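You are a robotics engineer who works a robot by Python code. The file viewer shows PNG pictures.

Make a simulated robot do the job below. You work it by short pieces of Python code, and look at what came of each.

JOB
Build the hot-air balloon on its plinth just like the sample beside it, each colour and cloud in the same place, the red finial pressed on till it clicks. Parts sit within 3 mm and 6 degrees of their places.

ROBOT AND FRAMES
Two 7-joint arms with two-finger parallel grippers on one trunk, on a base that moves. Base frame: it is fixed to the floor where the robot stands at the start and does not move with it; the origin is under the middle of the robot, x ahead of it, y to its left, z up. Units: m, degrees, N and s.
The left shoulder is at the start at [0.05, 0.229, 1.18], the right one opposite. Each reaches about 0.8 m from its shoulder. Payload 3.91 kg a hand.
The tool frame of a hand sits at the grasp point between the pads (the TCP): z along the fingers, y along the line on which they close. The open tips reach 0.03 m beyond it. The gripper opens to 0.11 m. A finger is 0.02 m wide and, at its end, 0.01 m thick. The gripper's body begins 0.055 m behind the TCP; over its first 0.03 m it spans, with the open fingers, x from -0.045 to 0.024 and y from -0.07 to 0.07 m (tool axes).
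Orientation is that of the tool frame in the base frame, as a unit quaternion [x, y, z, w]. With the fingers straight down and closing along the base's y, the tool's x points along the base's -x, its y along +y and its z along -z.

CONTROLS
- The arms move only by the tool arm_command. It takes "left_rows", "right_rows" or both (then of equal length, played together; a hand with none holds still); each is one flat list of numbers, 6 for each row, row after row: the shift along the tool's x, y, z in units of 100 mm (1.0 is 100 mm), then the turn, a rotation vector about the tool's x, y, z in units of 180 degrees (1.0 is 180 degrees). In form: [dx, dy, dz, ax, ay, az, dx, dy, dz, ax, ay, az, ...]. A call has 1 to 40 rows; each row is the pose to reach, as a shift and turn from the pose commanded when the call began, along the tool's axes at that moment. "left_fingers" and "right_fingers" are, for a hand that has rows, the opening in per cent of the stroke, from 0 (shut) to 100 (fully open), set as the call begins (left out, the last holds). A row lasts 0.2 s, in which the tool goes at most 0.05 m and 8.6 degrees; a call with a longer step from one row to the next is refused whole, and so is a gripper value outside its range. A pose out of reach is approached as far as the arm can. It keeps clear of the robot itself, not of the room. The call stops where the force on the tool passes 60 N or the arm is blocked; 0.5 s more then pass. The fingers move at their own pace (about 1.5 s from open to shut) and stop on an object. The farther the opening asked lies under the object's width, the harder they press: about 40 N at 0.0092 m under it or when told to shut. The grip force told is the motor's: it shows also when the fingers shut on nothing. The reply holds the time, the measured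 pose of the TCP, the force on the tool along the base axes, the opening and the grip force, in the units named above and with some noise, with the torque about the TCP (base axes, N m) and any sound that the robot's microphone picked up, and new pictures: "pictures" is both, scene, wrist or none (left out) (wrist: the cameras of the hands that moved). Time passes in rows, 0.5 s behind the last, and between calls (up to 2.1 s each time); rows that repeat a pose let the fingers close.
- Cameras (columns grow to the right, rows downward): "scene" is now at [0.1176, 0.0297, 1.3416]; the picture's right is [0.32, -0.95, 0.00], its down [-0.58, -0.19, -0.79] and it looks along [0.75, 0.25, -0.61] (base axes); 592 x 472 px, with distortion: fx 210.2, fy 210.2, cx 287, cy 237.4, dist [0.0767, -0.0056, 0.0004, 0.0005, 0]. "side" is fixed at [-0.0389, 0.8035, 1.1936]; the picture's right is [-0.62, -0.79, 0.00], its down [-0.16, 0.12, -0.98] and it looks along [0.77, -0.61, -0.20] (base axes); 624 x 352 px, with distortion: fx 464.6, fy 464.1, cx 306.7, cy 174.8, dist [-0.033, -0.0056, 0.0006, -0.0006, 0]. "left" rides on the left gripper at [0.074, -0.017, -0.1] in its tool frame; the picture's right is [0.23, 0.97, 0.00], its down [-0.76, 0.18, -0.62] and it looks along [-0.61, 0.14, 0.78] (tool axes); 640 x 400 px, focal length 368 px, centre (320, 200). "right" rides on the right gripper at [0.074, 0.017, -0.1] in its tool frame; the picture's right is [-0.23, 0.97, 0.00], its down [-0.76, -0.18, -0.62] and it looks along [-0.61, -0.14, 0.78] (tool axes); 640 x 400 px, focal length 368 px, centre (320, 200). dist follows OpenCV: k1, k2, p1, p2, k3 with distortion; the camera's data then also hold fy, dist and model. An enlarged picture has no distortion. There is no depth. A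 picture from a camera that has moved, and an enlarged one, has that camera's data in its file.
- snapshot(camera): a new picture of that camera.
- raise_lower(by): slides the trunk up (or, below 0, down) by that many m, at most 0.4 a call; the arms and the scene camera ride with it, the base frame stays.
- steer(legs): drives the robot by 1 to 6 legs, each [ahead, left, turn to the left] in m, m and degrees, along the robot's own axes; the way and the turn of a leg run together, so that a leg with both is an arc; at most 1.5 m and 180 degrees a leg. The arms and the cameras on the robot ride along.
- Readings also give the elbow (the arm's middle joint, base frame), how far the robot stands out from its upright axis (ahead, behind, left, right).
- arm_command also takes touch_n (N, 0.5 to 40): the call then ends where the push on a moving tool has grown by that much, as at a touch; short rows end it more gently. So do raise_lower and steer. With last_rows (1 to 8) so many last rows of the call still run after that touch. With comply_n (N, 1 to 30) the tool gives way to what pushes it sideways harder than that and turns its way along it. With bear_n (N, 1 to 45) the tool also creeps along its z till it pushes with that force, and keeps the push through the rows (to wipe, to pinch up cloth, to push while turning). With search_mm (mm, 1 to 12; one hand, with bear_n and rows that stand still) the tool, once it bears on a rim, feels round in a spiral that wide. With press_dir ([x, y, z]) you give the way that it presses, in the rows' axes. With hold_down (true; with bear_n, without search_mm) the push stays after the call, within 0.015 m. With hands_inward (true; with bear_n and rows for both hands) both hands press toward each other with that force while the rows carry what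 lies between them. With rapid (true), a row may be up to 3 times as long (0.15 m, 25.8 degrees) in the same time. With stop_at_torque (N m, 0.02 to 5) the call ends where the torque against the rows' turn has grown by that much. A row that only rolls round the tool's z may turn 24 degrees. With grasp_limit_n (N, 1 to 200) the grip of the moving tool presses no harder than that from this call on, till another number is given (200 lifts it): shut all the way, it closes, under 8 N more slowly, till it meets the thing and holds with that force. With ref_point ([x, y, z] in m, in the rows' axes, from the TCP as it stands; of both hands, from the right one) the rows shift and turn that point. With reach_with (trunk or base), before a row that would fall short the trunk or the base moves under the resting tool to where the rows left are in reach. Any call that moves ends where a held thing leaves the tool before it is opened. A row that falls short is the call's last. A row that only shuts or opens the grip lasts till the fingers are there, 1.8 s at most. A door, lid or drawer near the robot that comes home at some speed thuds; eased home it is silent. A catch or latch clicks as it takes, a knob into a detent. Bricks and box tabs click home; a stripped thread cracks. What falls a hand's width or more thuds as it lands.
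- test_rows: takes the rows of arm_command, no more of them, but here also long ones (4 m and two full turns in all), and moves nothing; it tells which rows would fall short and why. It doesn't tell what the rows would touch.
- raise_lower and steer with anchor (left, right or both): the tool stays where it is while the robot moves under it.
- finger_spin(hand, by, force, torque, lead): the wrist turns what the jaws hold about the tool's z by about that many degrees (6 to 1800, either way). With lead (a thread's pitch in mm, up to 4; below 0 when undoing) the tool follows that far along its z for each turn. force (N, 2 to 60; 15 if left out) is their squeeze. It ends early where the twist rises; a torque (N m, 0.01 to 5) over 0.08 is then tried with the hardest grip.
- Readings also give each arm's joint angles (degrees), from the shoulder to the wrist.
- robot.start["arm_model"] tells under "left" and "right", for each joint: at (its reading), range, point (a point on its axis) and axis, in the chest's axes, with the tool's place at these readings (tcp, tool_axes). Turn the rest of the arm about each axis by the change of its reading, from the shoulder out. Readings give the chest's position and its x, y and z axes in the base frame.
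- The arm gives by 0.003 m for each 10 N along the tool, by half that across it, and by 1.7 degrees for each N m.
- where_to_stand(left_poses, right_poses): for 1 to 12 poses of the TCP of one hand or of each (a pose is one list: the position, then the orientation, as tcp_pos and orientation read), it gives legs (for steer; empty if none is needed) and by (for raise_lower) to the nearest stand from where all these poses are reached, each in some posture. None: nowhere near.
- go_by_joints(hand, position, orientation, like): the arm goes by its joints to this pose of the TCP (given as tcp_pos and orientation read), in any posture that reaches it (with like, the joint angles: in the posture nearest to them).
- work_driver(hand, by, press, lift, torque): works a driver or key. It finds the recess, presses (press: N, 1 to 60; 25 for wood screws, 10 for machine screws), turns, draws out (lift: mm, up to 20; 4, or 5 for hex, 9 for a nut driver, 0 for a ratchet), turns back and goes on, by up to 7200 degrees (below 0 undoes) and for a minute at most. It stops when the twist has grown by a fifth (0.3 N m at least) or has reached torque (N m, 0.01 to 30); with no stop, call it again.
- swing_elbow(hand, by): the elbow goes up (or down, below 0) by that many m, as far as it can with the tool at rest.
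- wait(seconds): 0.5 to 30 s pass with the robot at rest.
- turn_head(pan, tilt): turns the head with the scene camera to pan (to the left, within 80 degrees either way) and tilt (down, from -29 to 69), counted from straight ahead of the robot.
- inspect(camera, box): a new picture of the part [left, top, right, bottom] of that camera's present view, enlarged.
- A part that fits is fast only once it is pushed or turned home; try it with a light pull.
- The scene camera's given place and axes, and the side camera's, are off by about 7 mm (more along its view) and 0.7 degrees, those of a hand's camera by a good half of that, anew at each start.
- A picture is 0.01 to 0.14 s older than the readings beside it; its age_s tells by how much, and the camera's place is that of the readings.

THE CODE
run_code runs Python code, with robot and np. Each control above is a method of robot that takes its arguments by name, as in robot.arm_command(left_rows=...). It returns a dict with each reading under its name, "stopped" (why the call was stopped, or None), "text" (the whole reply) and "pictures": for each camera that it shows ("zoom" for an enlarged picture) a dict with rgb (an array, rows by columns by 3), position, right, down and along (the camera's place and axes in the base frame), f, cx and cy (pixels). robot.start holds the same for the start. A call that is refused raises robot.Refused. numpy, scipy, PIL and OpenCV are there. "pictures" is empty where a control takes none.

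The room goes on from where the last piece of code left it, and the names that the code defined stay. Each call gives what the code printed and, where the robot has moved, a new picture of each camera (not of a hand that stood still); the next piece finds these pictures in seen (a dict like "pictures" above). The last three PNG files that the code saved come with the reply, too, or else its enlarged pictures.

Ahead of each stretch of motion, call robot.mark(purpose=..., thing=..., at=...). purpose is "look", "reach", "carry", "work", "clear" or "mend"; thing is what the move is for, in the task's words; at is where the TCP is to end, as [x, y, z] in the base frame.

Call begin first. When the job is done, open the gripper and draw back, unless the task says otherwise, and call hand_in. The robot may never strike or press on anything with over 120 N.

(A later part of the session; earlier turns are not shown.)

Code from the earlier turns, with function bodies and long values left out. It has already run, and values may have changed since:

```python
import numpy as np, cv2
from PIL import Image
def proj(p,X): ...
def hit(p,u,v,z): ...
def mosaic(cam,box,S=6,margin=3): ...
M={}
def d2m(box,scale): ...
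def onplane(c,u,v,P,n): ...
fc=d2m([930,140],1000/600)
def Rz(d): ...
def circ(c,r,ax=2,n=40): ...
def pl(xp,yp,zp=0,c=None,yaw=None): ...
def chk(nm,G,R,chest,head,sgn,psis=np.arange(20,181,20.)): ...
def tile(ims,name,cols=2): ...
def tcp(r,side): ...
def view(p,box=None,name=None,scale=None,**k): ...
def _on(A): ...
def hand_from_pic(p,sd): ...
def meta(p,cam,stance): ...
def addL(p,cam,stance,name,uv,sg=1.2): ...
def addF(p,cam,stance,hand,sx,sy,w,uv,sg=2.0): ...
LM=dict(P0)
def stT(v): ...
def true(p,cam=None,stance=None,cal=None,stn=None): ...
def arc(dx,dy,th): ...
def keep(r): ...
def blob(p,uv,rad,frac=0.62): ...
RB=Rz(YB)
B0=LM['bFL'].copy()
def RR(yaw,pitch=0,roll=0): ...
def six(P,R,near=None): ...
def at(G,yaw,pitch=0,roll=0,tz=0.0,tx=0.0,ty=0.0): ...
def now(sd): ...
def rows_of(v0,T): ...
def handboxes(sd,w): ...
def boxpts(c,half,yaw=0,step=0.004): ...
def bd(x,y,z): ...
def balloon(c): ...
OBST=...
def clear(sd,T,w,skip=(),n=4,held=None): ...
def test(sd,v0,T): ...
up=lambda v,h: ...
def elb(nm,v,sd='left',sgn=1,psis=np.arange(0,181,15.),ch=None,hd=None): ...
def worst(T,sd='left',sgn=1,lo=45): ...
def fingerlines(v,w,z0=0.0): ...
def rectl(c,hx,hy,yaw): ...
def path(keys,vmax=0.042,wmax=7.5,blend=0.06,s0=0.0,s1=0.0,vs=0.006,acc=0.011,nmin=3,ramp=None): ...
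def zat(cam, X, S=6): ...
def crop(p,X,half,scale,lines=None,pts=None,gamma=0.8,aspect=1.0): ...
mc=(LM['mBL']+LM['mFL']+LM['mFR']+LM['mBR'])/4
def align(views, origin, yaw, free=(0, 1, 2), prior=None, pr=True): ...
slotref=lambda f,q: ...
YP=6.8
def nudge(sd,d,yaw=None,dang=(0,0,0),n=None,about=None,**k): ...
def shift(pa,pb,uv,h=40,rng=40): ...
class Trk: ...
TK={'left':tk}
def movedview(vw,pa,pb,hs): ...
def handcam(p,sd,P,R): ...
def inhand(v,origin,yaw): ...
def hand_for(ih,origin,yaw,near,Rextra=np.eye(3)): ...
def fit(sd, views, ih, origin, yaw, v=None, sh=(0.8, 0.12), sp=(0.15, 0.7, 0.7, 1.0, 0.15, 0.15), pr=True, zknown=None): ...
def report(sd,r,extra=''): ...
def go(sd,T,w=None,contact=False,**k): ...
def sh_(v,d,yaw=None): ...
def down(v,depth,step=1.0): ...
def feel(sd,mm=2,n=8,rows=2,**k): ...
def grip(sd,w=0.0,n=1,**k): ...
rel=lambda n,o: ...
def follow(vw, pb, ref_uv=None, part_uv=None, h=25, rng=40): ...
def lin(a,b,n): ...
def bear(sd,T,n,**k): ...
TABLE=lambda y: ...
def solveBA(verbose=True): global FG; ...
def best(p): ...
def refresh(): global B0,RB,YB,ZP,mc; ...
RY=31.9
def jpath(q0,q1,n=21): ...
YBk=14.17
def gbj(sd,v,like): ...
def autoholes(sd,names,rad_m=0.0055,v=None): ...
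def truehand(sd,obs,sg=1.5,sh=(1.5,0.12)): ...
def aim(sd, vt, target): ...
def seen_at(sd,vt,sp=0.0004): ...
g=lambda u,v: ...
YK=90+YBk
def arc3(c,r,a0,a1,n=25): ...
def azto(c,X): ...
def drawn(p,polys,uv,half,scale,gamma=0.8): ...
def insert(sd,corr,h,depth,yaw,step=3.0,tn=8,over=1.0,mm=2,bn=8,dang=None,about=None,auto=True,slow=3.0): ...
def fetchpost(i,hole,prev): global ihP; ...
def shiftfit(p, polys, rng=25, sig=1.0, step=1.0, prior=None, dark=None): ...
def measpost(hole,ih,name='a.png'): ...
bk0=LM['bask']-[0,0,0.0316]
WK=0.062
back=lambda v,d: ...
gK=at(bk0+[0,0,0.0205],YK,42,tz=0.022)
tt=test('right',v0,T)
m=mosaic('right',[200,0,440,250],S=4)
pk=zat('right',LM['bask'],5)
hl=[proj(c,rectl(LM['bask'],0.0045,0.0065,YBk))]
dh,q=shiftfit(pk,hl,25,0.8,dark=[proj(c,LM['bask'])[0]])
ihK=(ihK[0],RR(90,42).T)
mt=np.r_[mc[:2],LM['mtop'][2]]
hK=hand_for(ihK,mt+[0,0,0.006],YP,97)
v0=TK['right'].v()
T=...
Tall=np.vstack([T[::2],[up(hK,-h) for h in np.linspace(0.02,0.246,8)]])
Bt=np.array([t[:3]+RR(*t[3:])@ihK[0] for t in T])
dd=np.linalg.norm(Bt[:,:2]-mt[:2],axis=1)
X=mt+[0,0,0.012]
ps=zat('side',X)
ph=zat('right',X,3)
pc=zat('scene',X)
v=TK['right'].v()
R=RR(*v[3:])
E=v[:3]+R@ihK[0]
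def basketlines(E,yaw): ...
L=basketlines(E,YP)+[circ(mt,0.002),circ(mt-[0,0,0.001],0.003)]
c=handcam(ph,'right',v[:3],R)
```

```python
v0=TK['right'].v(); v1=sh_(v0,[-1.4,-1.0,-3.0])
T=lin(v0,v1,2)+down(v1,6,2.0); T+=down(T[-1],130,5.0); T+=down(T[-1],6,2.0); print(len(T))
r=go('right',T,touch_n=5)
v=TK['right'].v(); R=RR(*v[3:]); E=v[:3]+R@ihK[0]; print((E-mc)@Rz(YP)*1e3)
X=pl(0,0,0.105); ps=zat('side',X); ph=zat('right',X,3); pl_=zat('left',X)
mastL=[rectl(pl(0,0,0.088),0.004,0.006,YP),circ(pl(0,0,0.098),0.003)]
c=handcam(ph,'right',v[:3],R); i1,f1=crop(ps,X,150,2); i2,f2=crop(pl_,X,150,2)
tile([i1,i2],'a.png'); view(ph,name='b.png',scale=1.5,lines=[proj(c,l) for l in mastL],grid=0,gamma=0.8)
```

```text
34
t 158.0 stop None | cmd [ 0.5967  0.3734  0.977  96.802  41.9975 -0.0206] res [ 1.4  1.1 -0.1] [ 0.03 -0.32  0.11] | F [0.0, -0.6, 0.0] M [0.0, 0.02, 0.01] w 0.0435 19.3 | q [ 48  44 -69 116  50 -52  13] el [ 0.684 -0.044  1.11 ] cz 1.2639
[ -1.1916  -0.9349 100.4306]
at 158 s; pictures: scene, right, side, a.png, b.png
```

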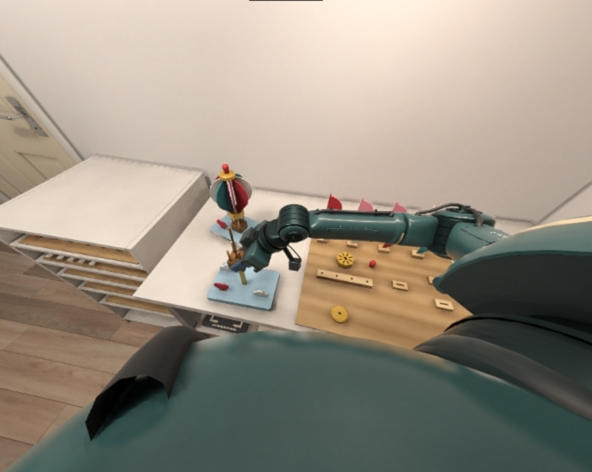

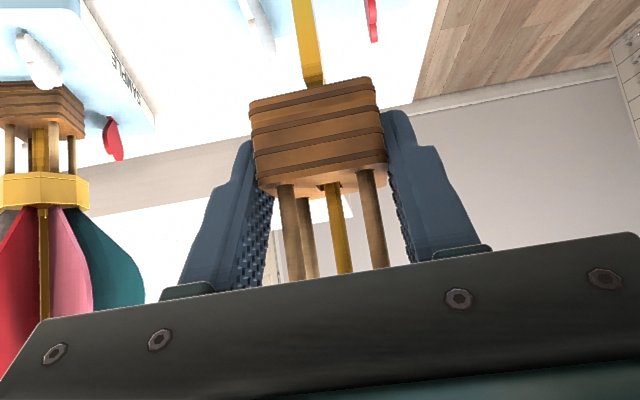

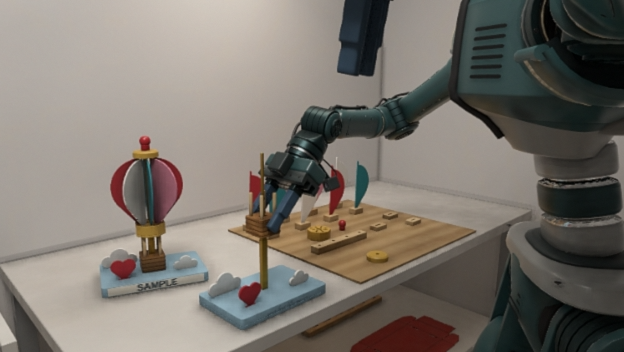

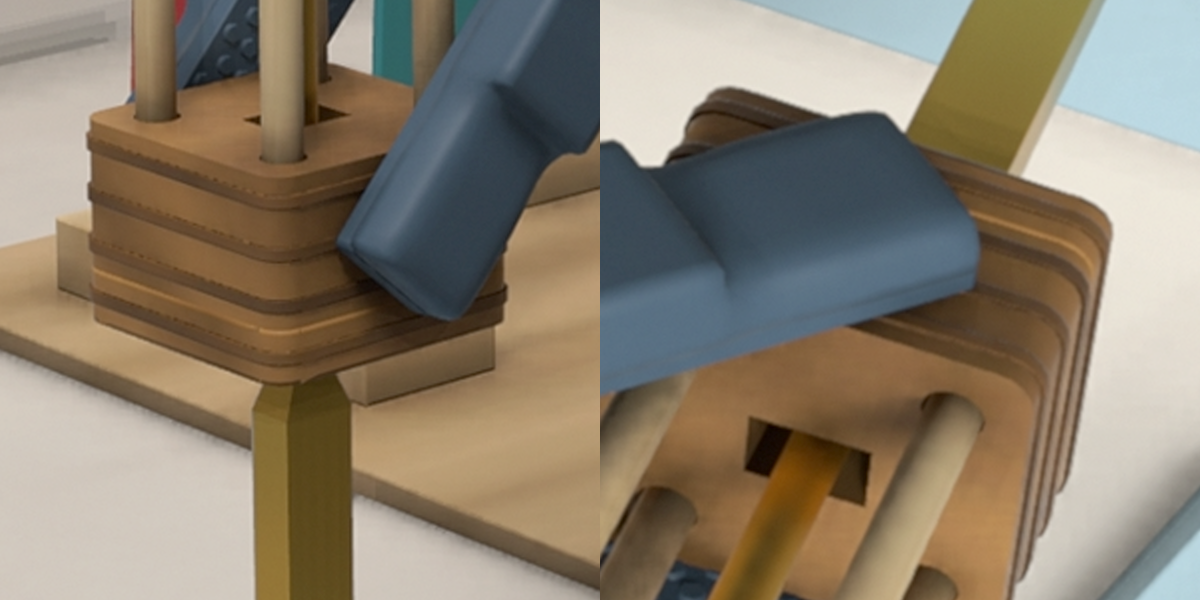

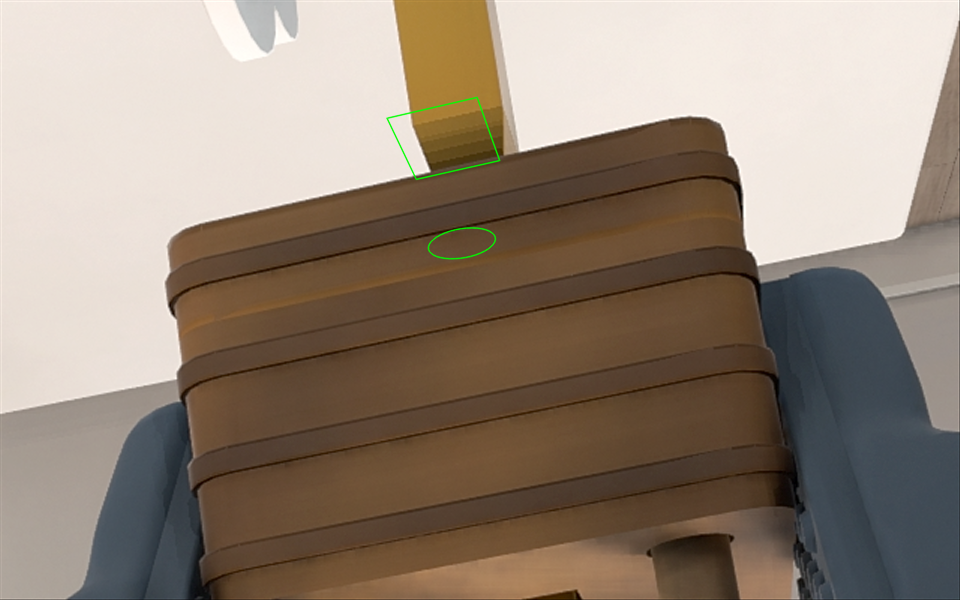

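```python
v0=TK['right'].v(); v1=sh_(v0,[-0.85,0.05,-4.0])
T=lin(v0,v1,2)+down(v1,14,2.0); T+=down(T[-1],77,5.0); T+=down(T[-1],8,1.35); print(len(T))
r=go('right',T,touch_n=6,contact=True)
v=TK['right'].v(); R=RR(*v[3:]); E=v[:3]+R@ihK[0]; print((E-mc)@Rz(YP)*1e3)
X=pl(0,0,0.02); ps=zat('side',X); i1,f1=crop(ps,X,150,2); Image.fromarray(i1).save('a.png')
```

```text
31
t 164.5 stop None | cmd [ 0.5958  0.3734  0.874  96.8034 42.0046 -0.0235] res [1.5 0.7 1.1] [ 0.2  -0.03  0.04] | F [2.2, 2.6, 2.8] M [-0.01, -0.06, -0.02] w 0.0435 19.0 | q [ 39  40 -73 103  43 -39   8] el [ 0.659 -0.044  1.075] cz 1.2639
[-2.0202 -0.8682 -2.5139]
at 165 s; pictures: scene, right, side, a.png
```

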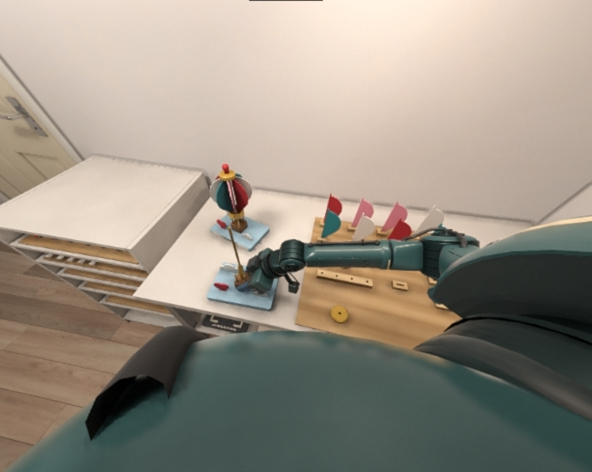

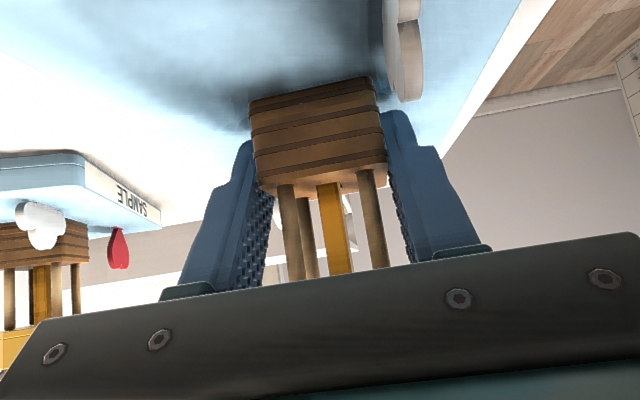

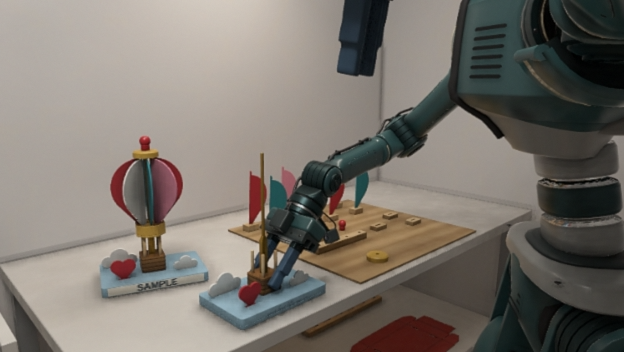

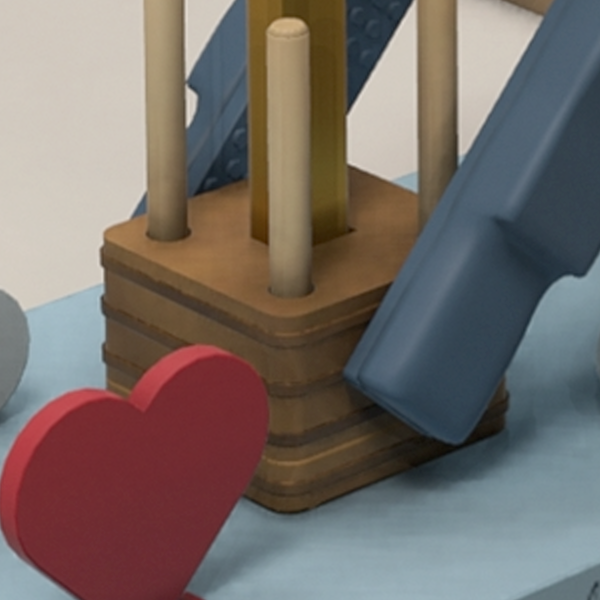

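```python
OBST['basketP']=boxpts(pl(0,0,0.015),[0.0225,0.0225,0.015],YP)
for i,(a,b) in enumerate([(1,1),(1,-1),(-1,1),(-1,-1)]): OBST['postP%d'%i]=boxpts(pl(0.014*a,0.014*b,0.05),[0.003,0.003,0.02])
OBST['ring']=np.vstack([boxpts(LM['ring']-[0,0,0.012],[0.0265,0.011,0.012],RY+45*k) for k in range(4)])
rg0=LM['ring']-[0,0,0.024]
gR=at(rg0+[0,0,0.0175],RY,42,tz=0.022); WR=0.069
print(clear('right',[back(gR,d_) for d_ in np.arange(0,0.06,0.005)],WR,n=6))
v0=TK['right'].v()
T=path([v0,back(v0,0.06),back(gR,0.07)+[0,0,0.03,0,0,0],back(gR,0.035),gR],blend=[0.025,0.04,0.015],s0=0.006,s1=0.012,vs=0.006)
print(len(T),clear('right',T,0.058,n=6),clear('right',T,WR,n=6))
robot.mark(purpose='clear',thing='basket',at=[float(x) for x in back(v0,0.06)[:3]])
r=grip('right',WR-0.003); print(test('right',TK['right'].v(),T))
```

```text
['board-tip 6', 'ring-tip 8', 'rack-finger 18', 'fin-finger 20', 'cap-cam 41', 'gF2-tip 49']
19 ['ring-tip 2', 'basketP-tip 4', 'board-tip 6', 'smallP-tip 9', 'postP1-tip 10', 'plinth-tip 10'] ['board-tip 6', 'ring-tip 8', 'plinth-tip 10', 'basketP-tip 10', 'smallP-tip 10', 'postP1-tip 15']
t 166.2 stop None | cmd [ 0.5958  0.3734  0.874  96.8034 42.0046 -0.0235]  | F [-0.2, 0.7, 1.0] M [0.03, -0.01, 0.01] w 0.0657 0.0 | q [ 39  40 -73 103  43 -40   8] el [ 0.659 -0.044  1.075] cz 1.2639
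every row is in reach
at 166 s; pictures: scene, right, side
```

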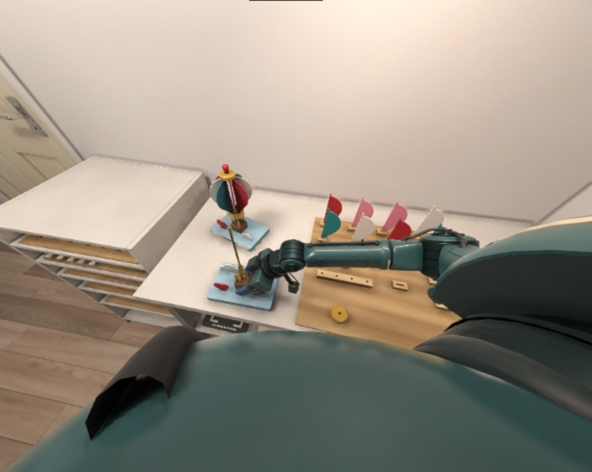

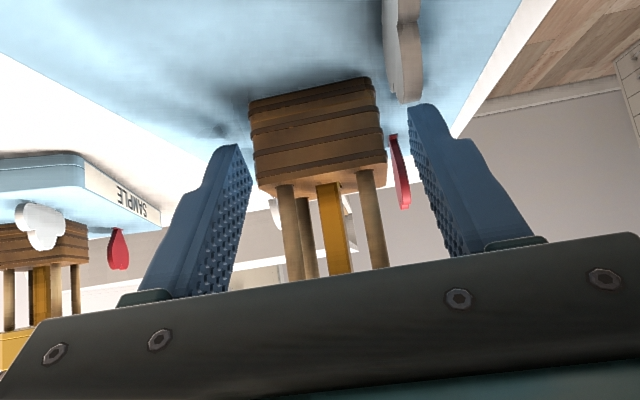

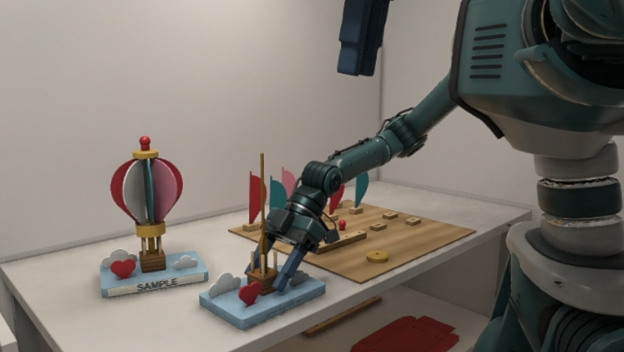

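```python
v0=TK['right'].v()
T=path([v0,back(v0,0.06)+[0,0,0.02,0,0,0],back(gR,0.07)+[0,0,0.035,0,0,0],back(gR,0.035),gR],blend=[0.025,0.04,0.015],s0=0.006,s1=0.012,vs=0.006)
print(len(T),clear('right',T,WR,n=6))
robot.mark(purpose='reach',thing='ring',at=[float(x) for x in gR[:3]])
r=go('right',T,w=WR)
def ringlines(c,yaw,slots=True):
    # c: centre of the ring's top; yaw of its x axis (the hole's long side lies along y)
    o=np.array([[0.02851*np.cos(a),0.02851*np.sin(a),0] for a in np.radians(yaw+22.5+45*np.arange(9))])+c
    return [o,rectl(c,0.0045,0.0065,yaw)]+[rectl(c+Rz(yaw+45*k)@np.array([0.017,0,0]),0.006,0.00175,yaw+45*k) for k in range(8) if slots]
v=TK['right'].v(); m=mosaic('right',[200,60,440,240],S=4); m['stance']=2; c=handcam(m,'right',v[:3],RR(*v[3:]))
view(m,name='a.png',scale=1,lines=[proj(c,l) for l in ringlines(LM['ring'],RY-90)],gamma=0.8,grid=100)
```

```text
19 ['board-tip 6', 'ring-tip 8', 'basketP-tip 10', 'plinth-tip 10', 'smallP-finger 11', 'bigP-tip 15']
t 170.4 stop None | cmd [ 0.7649  0.1039  0.8582 31.8982 41.9979 -0.0054] res [-0.2 -0.9 -1.3] [-0.1  -0.05 -0.17] | F [0.0, 0.4, -0.4] M [-0.02, -0.02, 0.02] w 0.0688 0.1 | q [  8  73 -55 115  -1 -45  89] el [ 0.627 -0.21   1.164] cz 1.2648
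at 170 s; pictures: scene, right, side, a.png
```

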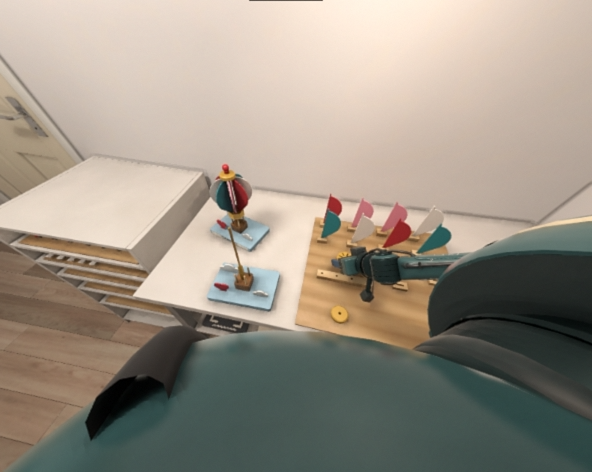

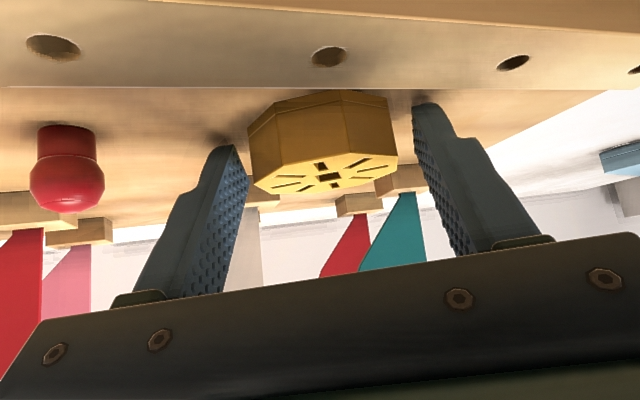

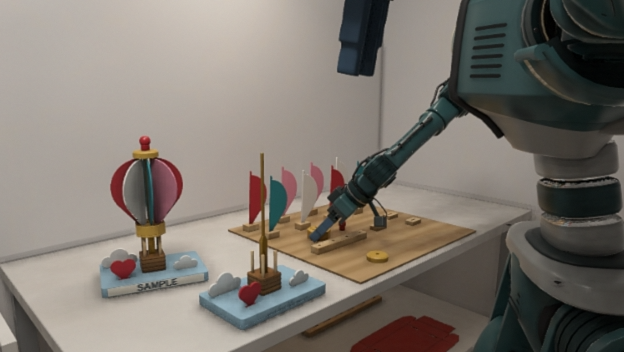

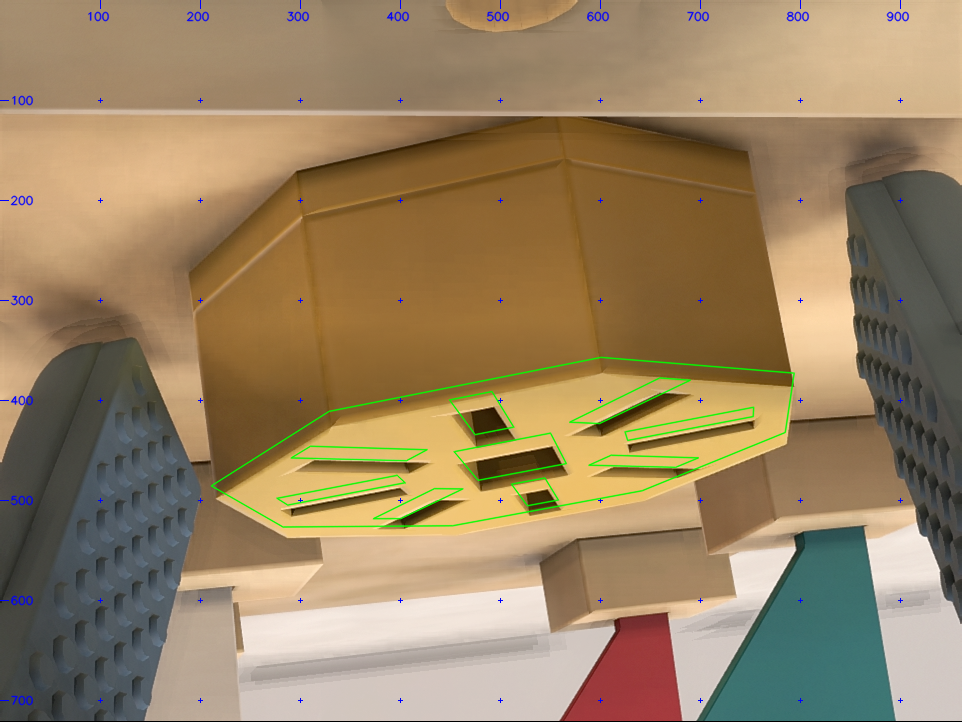

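```python
def octv(k,z=0): a=np.radians(RY+22.5+45*k); return LM['ring']+[0.02851*np.cos(a),0.02851*np.sin(a),z]
ks={tuple(np.round(proj(c,octv(k))[0])):k for k in range(8)}; near=lambda uv:min(ks.items(),key=lambda kv:np.hypot(kv[0][0]-uv[0],kv[0][1]-uv[1]))[1]
obs=[(m,octv(near(uv)),uv) for uv in [(216,497),(330,427),(601,373),(793,386),(787,443),(288,537)]]+[(m,octv(near(a),-0.024),b) for a,b in [((216,497),(189,273)),((330,427),(297,172)),((793,386),(749,152))]]
vt=truehand('right',obs,sg=2)
r=grip('right',0.0)
ihR=inhand(vt,rg0,RY-90); print(ihR[0]); ihR[0][1]=0; ihR=(ihR[0],RR(90,42).T); del OBST['ring']
hR=hand_for(ihR,mt+[0,0,0.007],YP,97); hR=sh_(hR,[-1.3,-0.8,0]); v0=TK['right'].v()
T=path([v0,up(v0,0.09),up(hR,0.03)+[0.04,-0.09,0,-10,0,0],up(hR,0.02),hR],blend=[0.05,0.07,0.015],s0=0.004,s1=0.008,vs=0.005,vmax=0.04,acc=0.009)
Bt=np.array([t[:3]+RR(*t[3:])@ihR[0] for t in T]); dd=np.linalg.norm(Bt[:,:2]-mt[:2],axis=1); print(len(T),(Bt[dd<0.06,2]-mt[2]).min(),clear('right',T[3:],0.053,held=([-0.035,-0.029,-0.01],[0.04,0.029,0.055]),skip=['mast']),clear('right',T,0.053,n=3))
assert (Bt[dd<0.06,2]-mt[2]).min()>0.005 and 0.05<r['right_grip_width']<0.054
robot.mark(purpose='carry',thing='ring',at=[float(x) for x in hand_for(ihR,pl(0,0,0.07),YP,97)[:3]])
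r=go('right',T)
X=mt+[0,0,0.012]; ps=zat('side',X); ph=zat('right',X,3); pc=zat('scene',X)
v=TK['right'].v(); R=RR(*v[3:]); E=v[:3]+R@ihR[0]; print((E-mt)@Rz(YP)*1e3)
L=ringlines(E+[0,0,0.024],YP,False)+ringlines(E,YP,False)[:1]+[circ(mt,0.002),circ(mt-[0,0,0.001],0.003),np.array([mt,mt-[0,0,0.04]])]
c=handcam(ph,'right',v[:3],R)
tile([crop(ps,X+[0,0,0.004],133,2,L,aspect=1.2)[0],view(ph,scale=1,lines=[proj(c,l) for l in L],grid=0,gamma=0.8)],'a.png',cols=2)
```

```text
hand off [-3.07 -1.47 -0.86  0.    0.15 -0.14] +- [0.28 0.14 0.12] rms 2.99
t 171.7 stop None | cmd [ 0.7649  0.1039  0.8582 31.8982 41.9979 -0.0054]  | F [1.0, -0.4, 1.2] M [-0.02, -0.02, -0.01] w 0.0522 19.8 | q [  8  73 -55 115  -1 -45  89] el [ 0.627 -0.21   1.164] cz 1.2648
[ 0.0085 -0.0003  0.0366]
19 0.006999999999999895 ['board-held 26', 'gF2-held 30', 'rack-held 34', 'gF1-held 36'] ['board-tip 9', 'rack-finger 23', 'mast-tip 25']
t 175.8 stop None | cmd [ 0.597   0.37    1.1191 96.7954 42.0083  0.0082] res [ 0.2 -0.7  0.3] [0.19 0.2  0.02] | F [-0.2, 0.0, -1.1] M [0.01, -0.01, 0.03] w 0.0521 19.5 | q [ 56  42 -51 124  65 -74  14] el [ 0.699 -0.016  1.138] cz 1.263
[-1.2864 -0.8493  7.0685]
at 176 s; pictures: scene, right, side, a.png
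```

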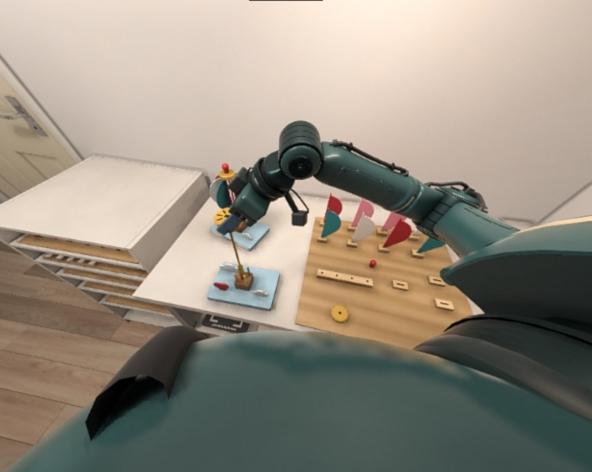

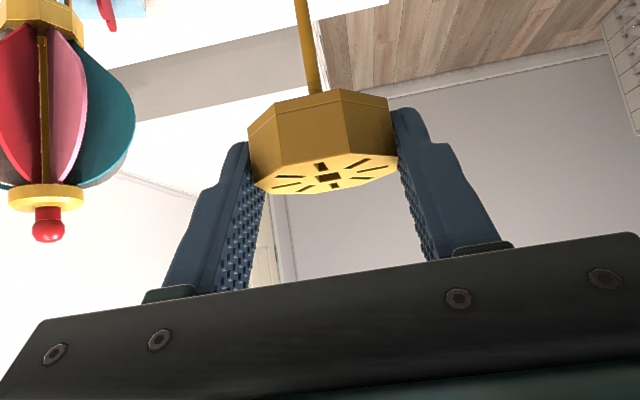

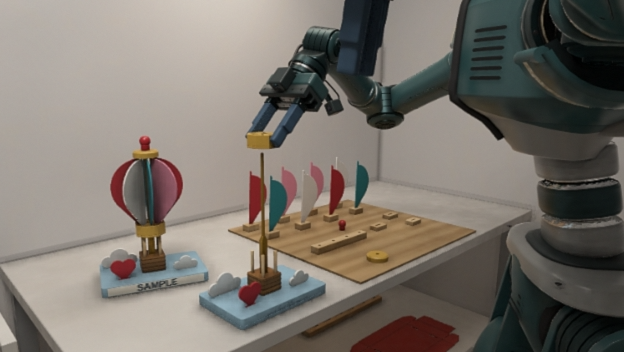

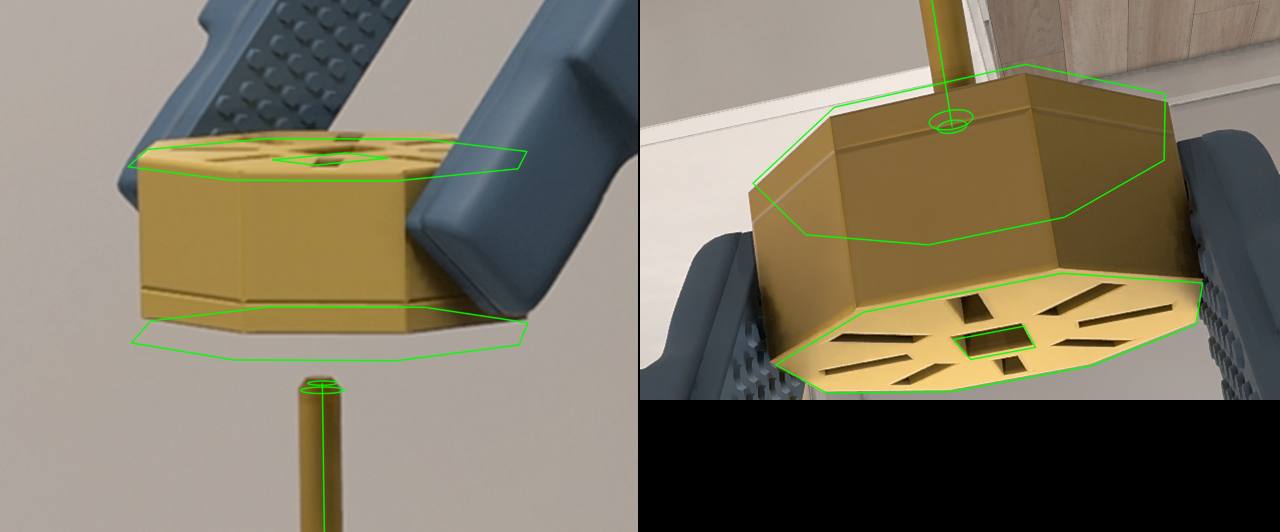

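```python
v0=TK['right'].v(); v1=sh_(v0,[0.0,0.6,-4.0])
T=lin(v0,v1,2)+down(v1,6,2.0); T+=down(T[-1],130,5.0); T+=down(T[-1],6,2.0); print(len(T))
r=go('right',T,touch_n=5)
v=TK['right'].v(); R=RR(*v[3:]); E=v[:3]+R@ihR[0]; print((E-mc)@Rz(YP)*1e3)
X=pl(0,0,0.112); ps=zat('side',X); ph=zat('right',X,3); pl_=zat('left',X)
c=handcam(ph,'right',v[:3],R); i1,f1=crop(ps,X,150,2); i2,f2=crop(pl_,X+[0,0,0.008],150,2)
tile([i1,i2],'a.png'); view(ph,name='b.png',scale=1.25,lines=[proj(c,l) for l in mastL],grid=0,gamma=0.8)
```

```text
34
t 182.9 stop None | cmd [ 0.5969  0.3705  0.9731 96.7924 42.0104  0.0165] res [-0.4 -1.  -0.5] [0.1  0.22 0.  ] | F [-0.3, 0.8, 0.1] M [0.0, 0.01, -0.01] w 0.0521 19.0 | q [ 39  42 -59 116  50 -56   7] el [ 0.665 -0.052  1.08 ] cz 1.263
[ -1.3205  -0.2836 100.5302]
at 183 s; pictures: scene, right, side, a.png, b.png
```

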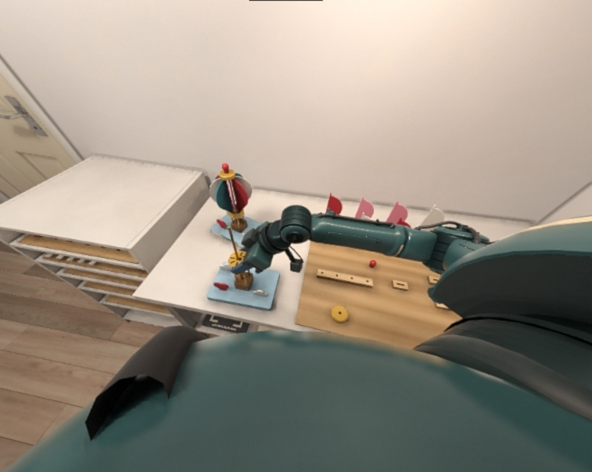

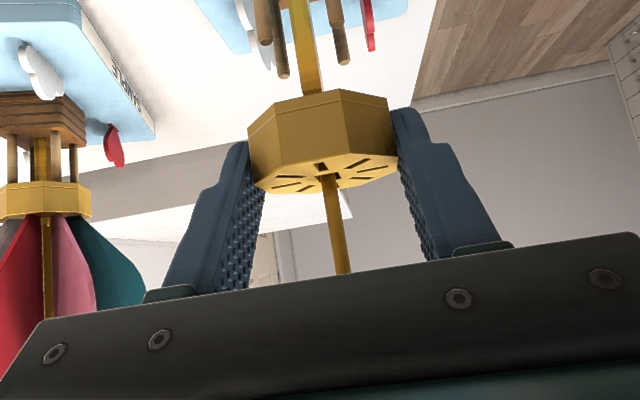

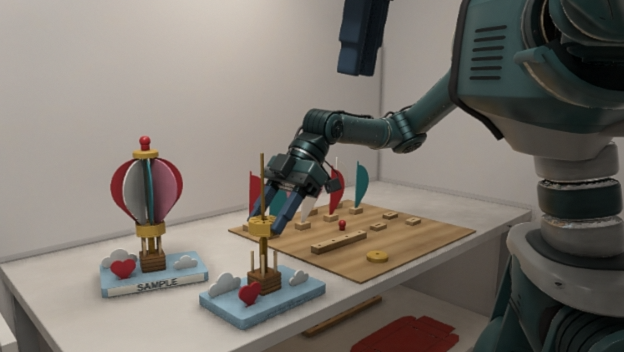

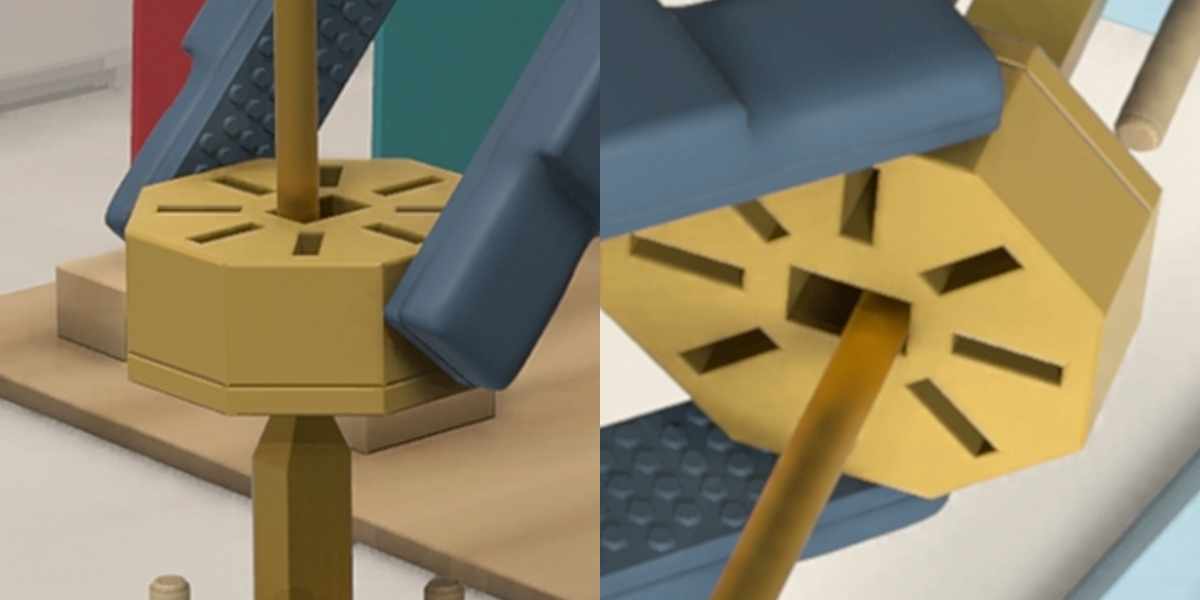

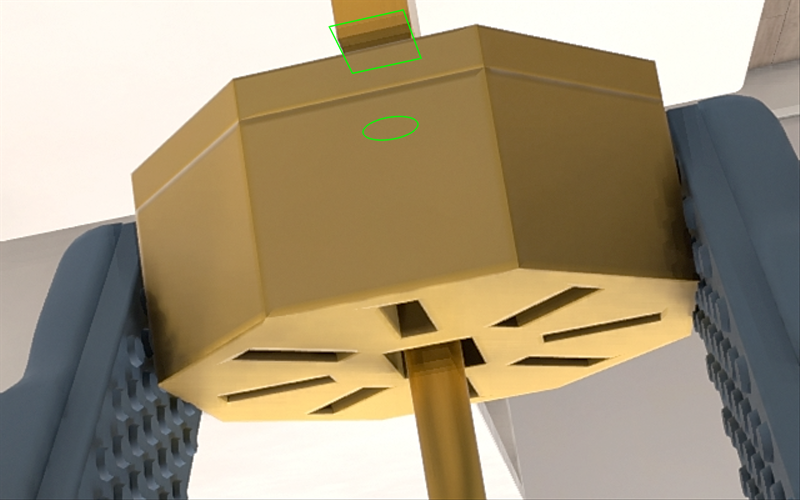

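```python
g=lambda u,v:f2(u-600,v); f3=d2m([0,0],1.25)
ax=[(0,0,100),(0,0,200)]
ov=lambda k,z:(28.51*np.cos(np.radians(22.5+45*k)),28.51*np.sin(np.radians(22.5+45*k)),z)
vs_=(ps,[(ax,f1(293.5,10)),(ax,f1(298.5,200)),((-4,6,88),f1(289,458)),((-4,-6,88),f1(350,453))],[(ov(2,22),f1(222,264)),(ov(3,22),f1(381,267)),(ov(2,0),f1(226,414)),(ov(3,0),f1(385,416)),(ov(1,0),f1(129,379)),((4.5,6.5,22),f1(266,211)),((-4.5,-6.5,22),f1(366,206))],0.8)
vl_=(pl_,[(ax,g(750,600)),(ax,g(868,347))],[((-4.5,-6.5,22),g(791,265)),((-4.5,6.5,22),g(912,302)),((4.5,6.5,22),g(907,354)),((4.5,-6.5,22),g(786,318))],1.0)
vh_=(ph,[(ax,f3(456,498)),(ax,f3(437,372)),([(4,-6,40),(4,-6,88)],f3(332,2)),([(-4,-6,40),(-4,-6,88)],f3(405,2))],[(ov(6,22),f3(267,317)),(ov(5,22),f3(517,267)),(ov(6,0),f3(233,79)),(ov(5,0),f3(476,24)),(ov(7,0),f3(132,174)),(ov(4,0),f3(655,61)),(ov(7,22),f3(160,385)),((4.5,-6.5,22),f3(383,354)),((-4.5,-6.5,22),f3(471,337))],1.5)
d,ihR2,vt=fit('right',[vs_,vl_,vh_],ihR,mc,YP,sh=(1.5,0.12),sp=(0.3,3,2,0.7,0.5,0.5))
```

```text
offset [ -0.71  -3.35 101.32   0.03   0.07   0.15] +- [0.12 0.17 0.2  0.25 0.17 0.21] | rms 1.23 max 4.8 hand [ 0.71 -1.29 -1.14 -0.03  0.05 -0.02] part [ 0.08 -1.69  1.94  0.05  0.    0.17]
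at 183 s; pictures: none, as the robot has not moved
```

```python
v0=TK['right'].v(); v1=sh_(v0,[0.6,3.1,-3.0])
T=lin(v0,v1,3)+down(v1,14,2.0); T+=down(T[-1],11,2.75); T+=down(T[-1],7,1.4); print(len(T))
r=go('right',T,touch_n=6,contact=True)
v=TK['right'].v(); print((v[:3]-v0[:3])@Rz(YP)*1e3)
X=pl(0,0,0.065); ps=zat('side',X); i1,f1=crop(ps,X,150,2); pl_=zat('left',pl(0,0,0.08)); i2,f2=crop(pl_,pl(0,0,0.08),150,2); tile([i1,i2],'a.png')
```

```text
19
t 187.1 stop None | cmd [ 0.5971  0.3737  0.9382 96.798  42.016   0.0121] res [ 0.7 -0.5  1.7] [ 0.18 -0.09  0.12] | F [0.0, -0.1, 5.1] M [0.01, 0.03, -0.01] w 0.0521 19.5 | q [ 36  41 -60 112  47 -52   5] el [ 0.658 -0.051  1.068] cz 1.2632
[  0.59     3.0922 -34.9557]
at 187 s; pictures: scene, right, side, a.png
```

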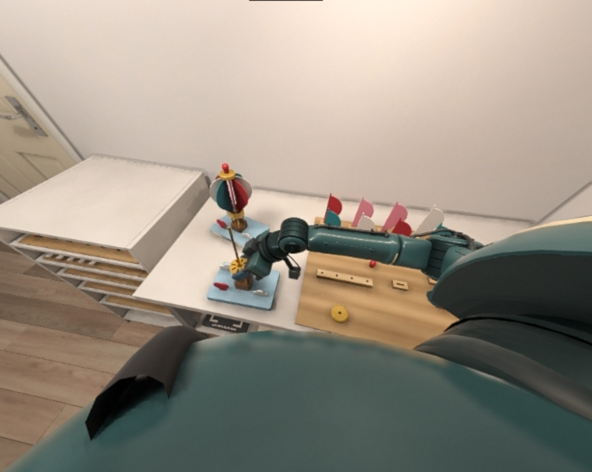

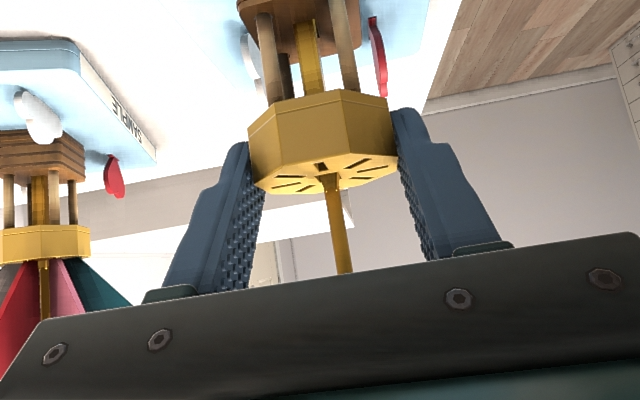

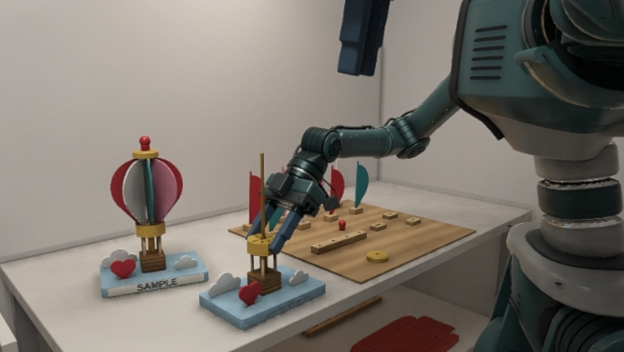

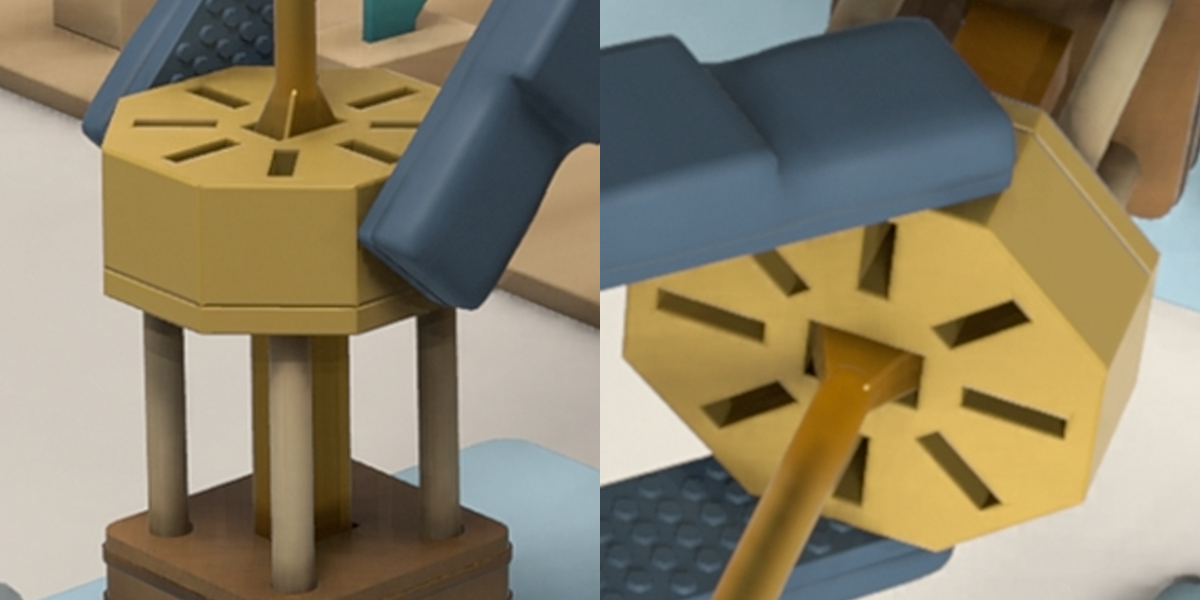

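```python
robot.mark(purpose='clear',thing='ring',at=[float(x) for x in back(TK['right'].v(),0.05)[:3]])
r=grip('right',0.066)
S=true(M['side0']); C2=best(M['scene2'])
# teal front panel's outline from the head camera, on its own plane
Pp=LM['gF1']-RB[:,0]*0.0015
i1,fo=crop(M['scene2'],LM['gF1']+RB@np.array([0,-0.02,-0.07]),125,4); Image.fromarray(i1).save('a.png')
ol=np.array([onplane(S,*fc(*q),Pp,RB[:,0]) for q in [(286,279),(296,279),(302,293),(302,321),(335,325),(390,358),(428,412),(447,480),(451,535),(444,580),(425,632),(312,817),(311,829),(276,838)]])
print(((ol-B0)@RB*1e3)[:,1:].round(1).tolist())
for n in ['gF1','gF2','gF3','gF4','gB1','gB2','gB3','gB4']: print(n,((LM[n]-B0)@RB*1e3).round(1),end='; ')
```

```text
t 188.0 stop None | cmd [ 0.5971  0.3737  0.9382 96.798  42.016   0.0121]  | F [-0.1, 0.1, -0.3] M [-0.01, -0.01, -0.01] w 0.0663 0.1 | q [ 36  41 -60 112  47 -52   6] el [ 0.658 -0.051  1.068] cz 1.263
[[-39.7, 153.7], [-42.8, 153.3], [-44.6, 149.7], [-44.5, 143.0], [-54.6, 140.6], [-71.7, 130.0], [-83.8, 114.8], [-89.9, 96.8], [-91.1, 82.7], [-88.8, 71.7], [-82.6, 59.7], [-46.2, 20.3], [-45.9, 17.3], [-35.0, 17.4]]
gF1 [314.7 -41.9 153.3]; gF2 [ 315.4 -147.   153.4]; gF3 [ 314.5 -252.1  153.4]; gF4 [ 313.8 -356.7  153.4]; gB1 [393.9 -41.6 153.4]; gB2 [ 394.4 -147.   153.3]; gB3 [ 393.9 -251.6  153.3]; gB4 [ 394.4 -356.6  153.4];
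at 188 s; pictures: scene, right, side, a.png
```

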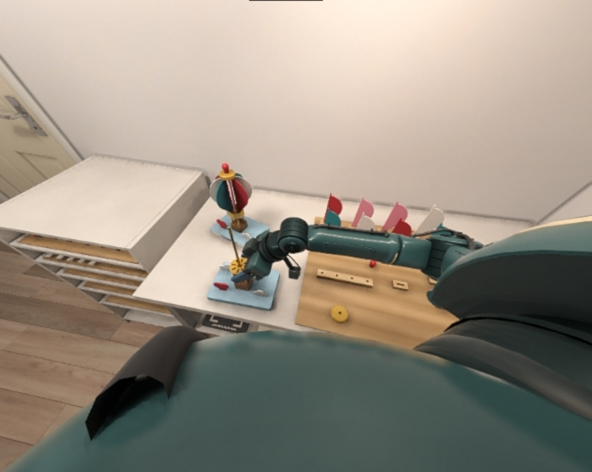

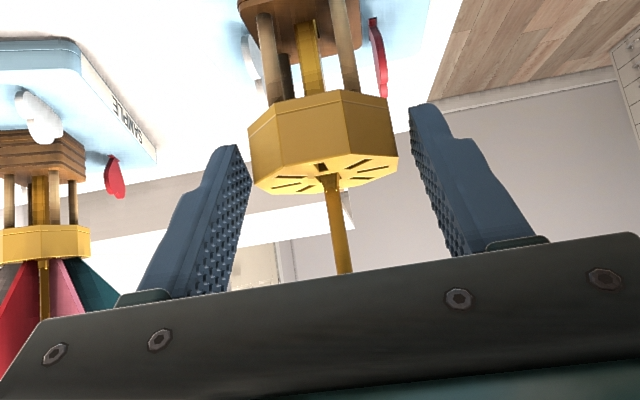

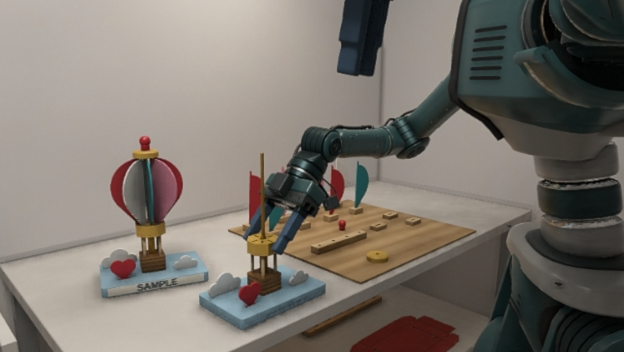

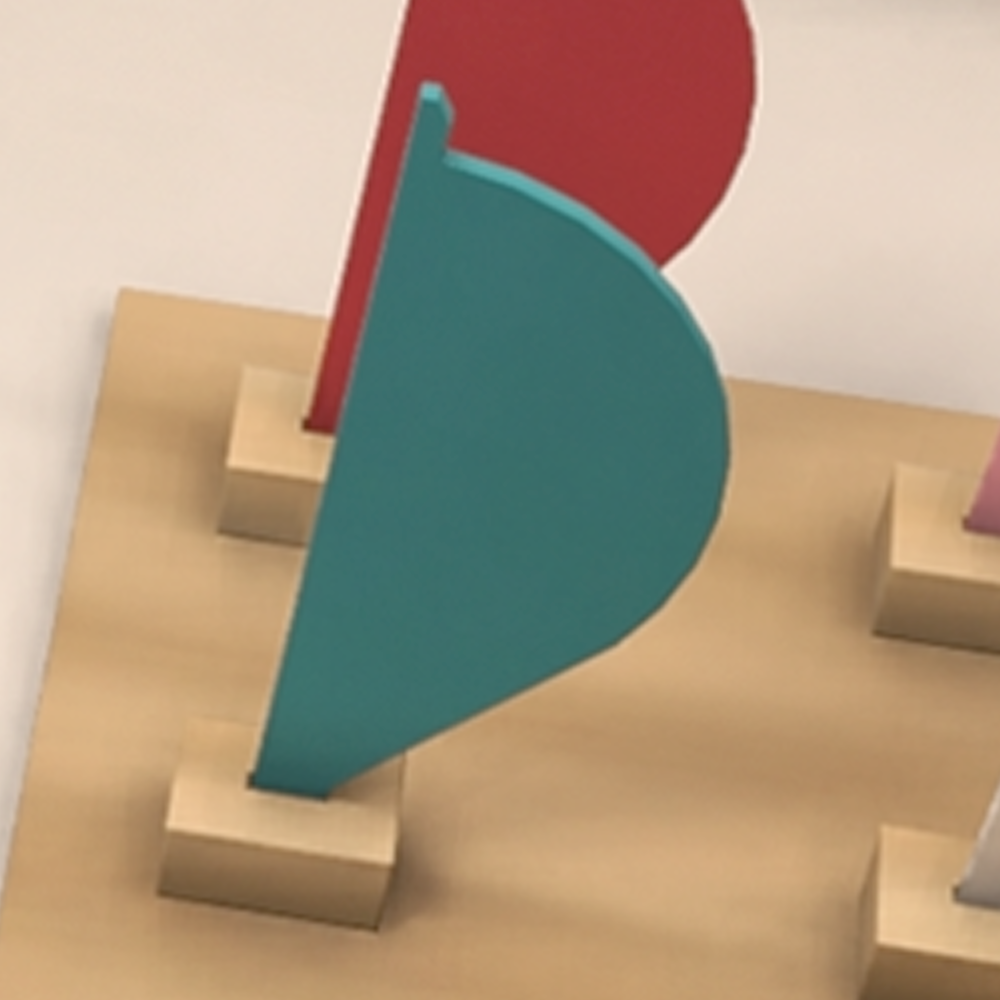

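```python
pk=[(420,96),(437,98),(448,124),(444,160),(510,183),(580,222),(650,277),(700,350),(725,420),(730,470),(720,520),(700,565),(660,610),(620,643),(333,786),(328,798),(257,787),(340,440)]
o2=(np.array([onplane(C2,*fo(*q),Pp,RB[:,0]) for q in pk])-B0)@RB*1e3; print(o2[:,1:].round(1).tolist())
hz=B0[2]+0.0174; print('holder',((np.array([hit(C2,*fo(*q),hz) for q in [(166,826),(394,863),(248,785),(329,798)]])-B0)@RB*1e3).round(1).tolist())
a,b=o2[16,1:],o2[0,1:]; print('lean',np.degrees(np.arctan2(a[0]-b[0],b[1]-a[1])))
for n,lo,hi in [('gF2',(893,490),(965,319)),('gF3',(1079,520),(1181,350)),('gF4',(1270,551),(1405,383)),('gB2',(898,398),(962,228)),('gB3',(1069,424),(1161,253)),('gB4',(1250,451),(1368,279))]:
    a,b=[(onplane(C2,*q,LM[n]-RB[:,0]*0.0015,RB[:,0])-B0)@RB*1e3 for q in (lo,hi)]; print(n,a.round(1),b.round(1),np.degrees(np.arctan2(a[1]-b[1],b[2]-a[2])).round(1))
```

```text
[[-39.9, 154.3], [-42.1, 154.4], [-44.2, 150.3], [-44.6, 144.2], [-53.6, 141.9], [-63.6, 137.0], [-74.2, 129.2], [-83.0, 117.7], [-88.6, 105.8], [-91.0, 96.8], [-91.4, 87.2], [-90.4, 78.0], [-86.6, 68.0], [-82.3, 60.3], [-46.3, 21.0], [-45.9, 18.2], [-35.2, 18.1], [-37.9, 91.4]]
holder [[303.0, -22.7, 17.4], [303.0, -56.9, 17.4], [314.0, -33.8, 17.4], [314.0, -46.1, 17.4]]
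lean 1.9789103910617043
gF2 [ 313.9 -138.4   18. ] [ 313.9 -144.8  153.7] 2.7
gF3 [ 313.  -244.3   19. ] [ 313.  -250.   154.2] 2.4
gF4 [ 312.3 -348.5   19.6] [ 312.3 -354.2  153.9] 2.5
gB2 [ 392.9 -139.9   18.6] [ 392.9 -144.8  152.8] 2.1
gB3 [ 392.4 -244.3   18.9] [ 392.4 -249.7  153.9] 2.3
gB4 [ 392.9 -350.8   18.8] [ 392.9 -354.3  154.3] 1.5
at 188 s; pictures: none, as the robot has not moved
```

```python
OUT=np.array([(-5.5,1),(-5.5,151),(-3.2,151),(-0.5,147),(-0.5,141),(8.7,139.3),(18.9,134.8),(29.8,127.4),(39,116.2),(45,104.5),(47.7,95.6),(48.5,86),(47.8,76.8),(44.3,66.6),(40.3,58.8),(5.6,18.2),(5.5,1),(4.5,0),(-4.5,0),(-5.5,1)])
from matplotlib.path import Path as _P
```

```text
Traceback (most recent call last):
  File "code93", line 3, in <module>
    from matplotlib.path import Path as _P
ModuleNotFoundError: No module named 'matplotlib'
at 188 s; pictures: none, as the robot has not moved
```

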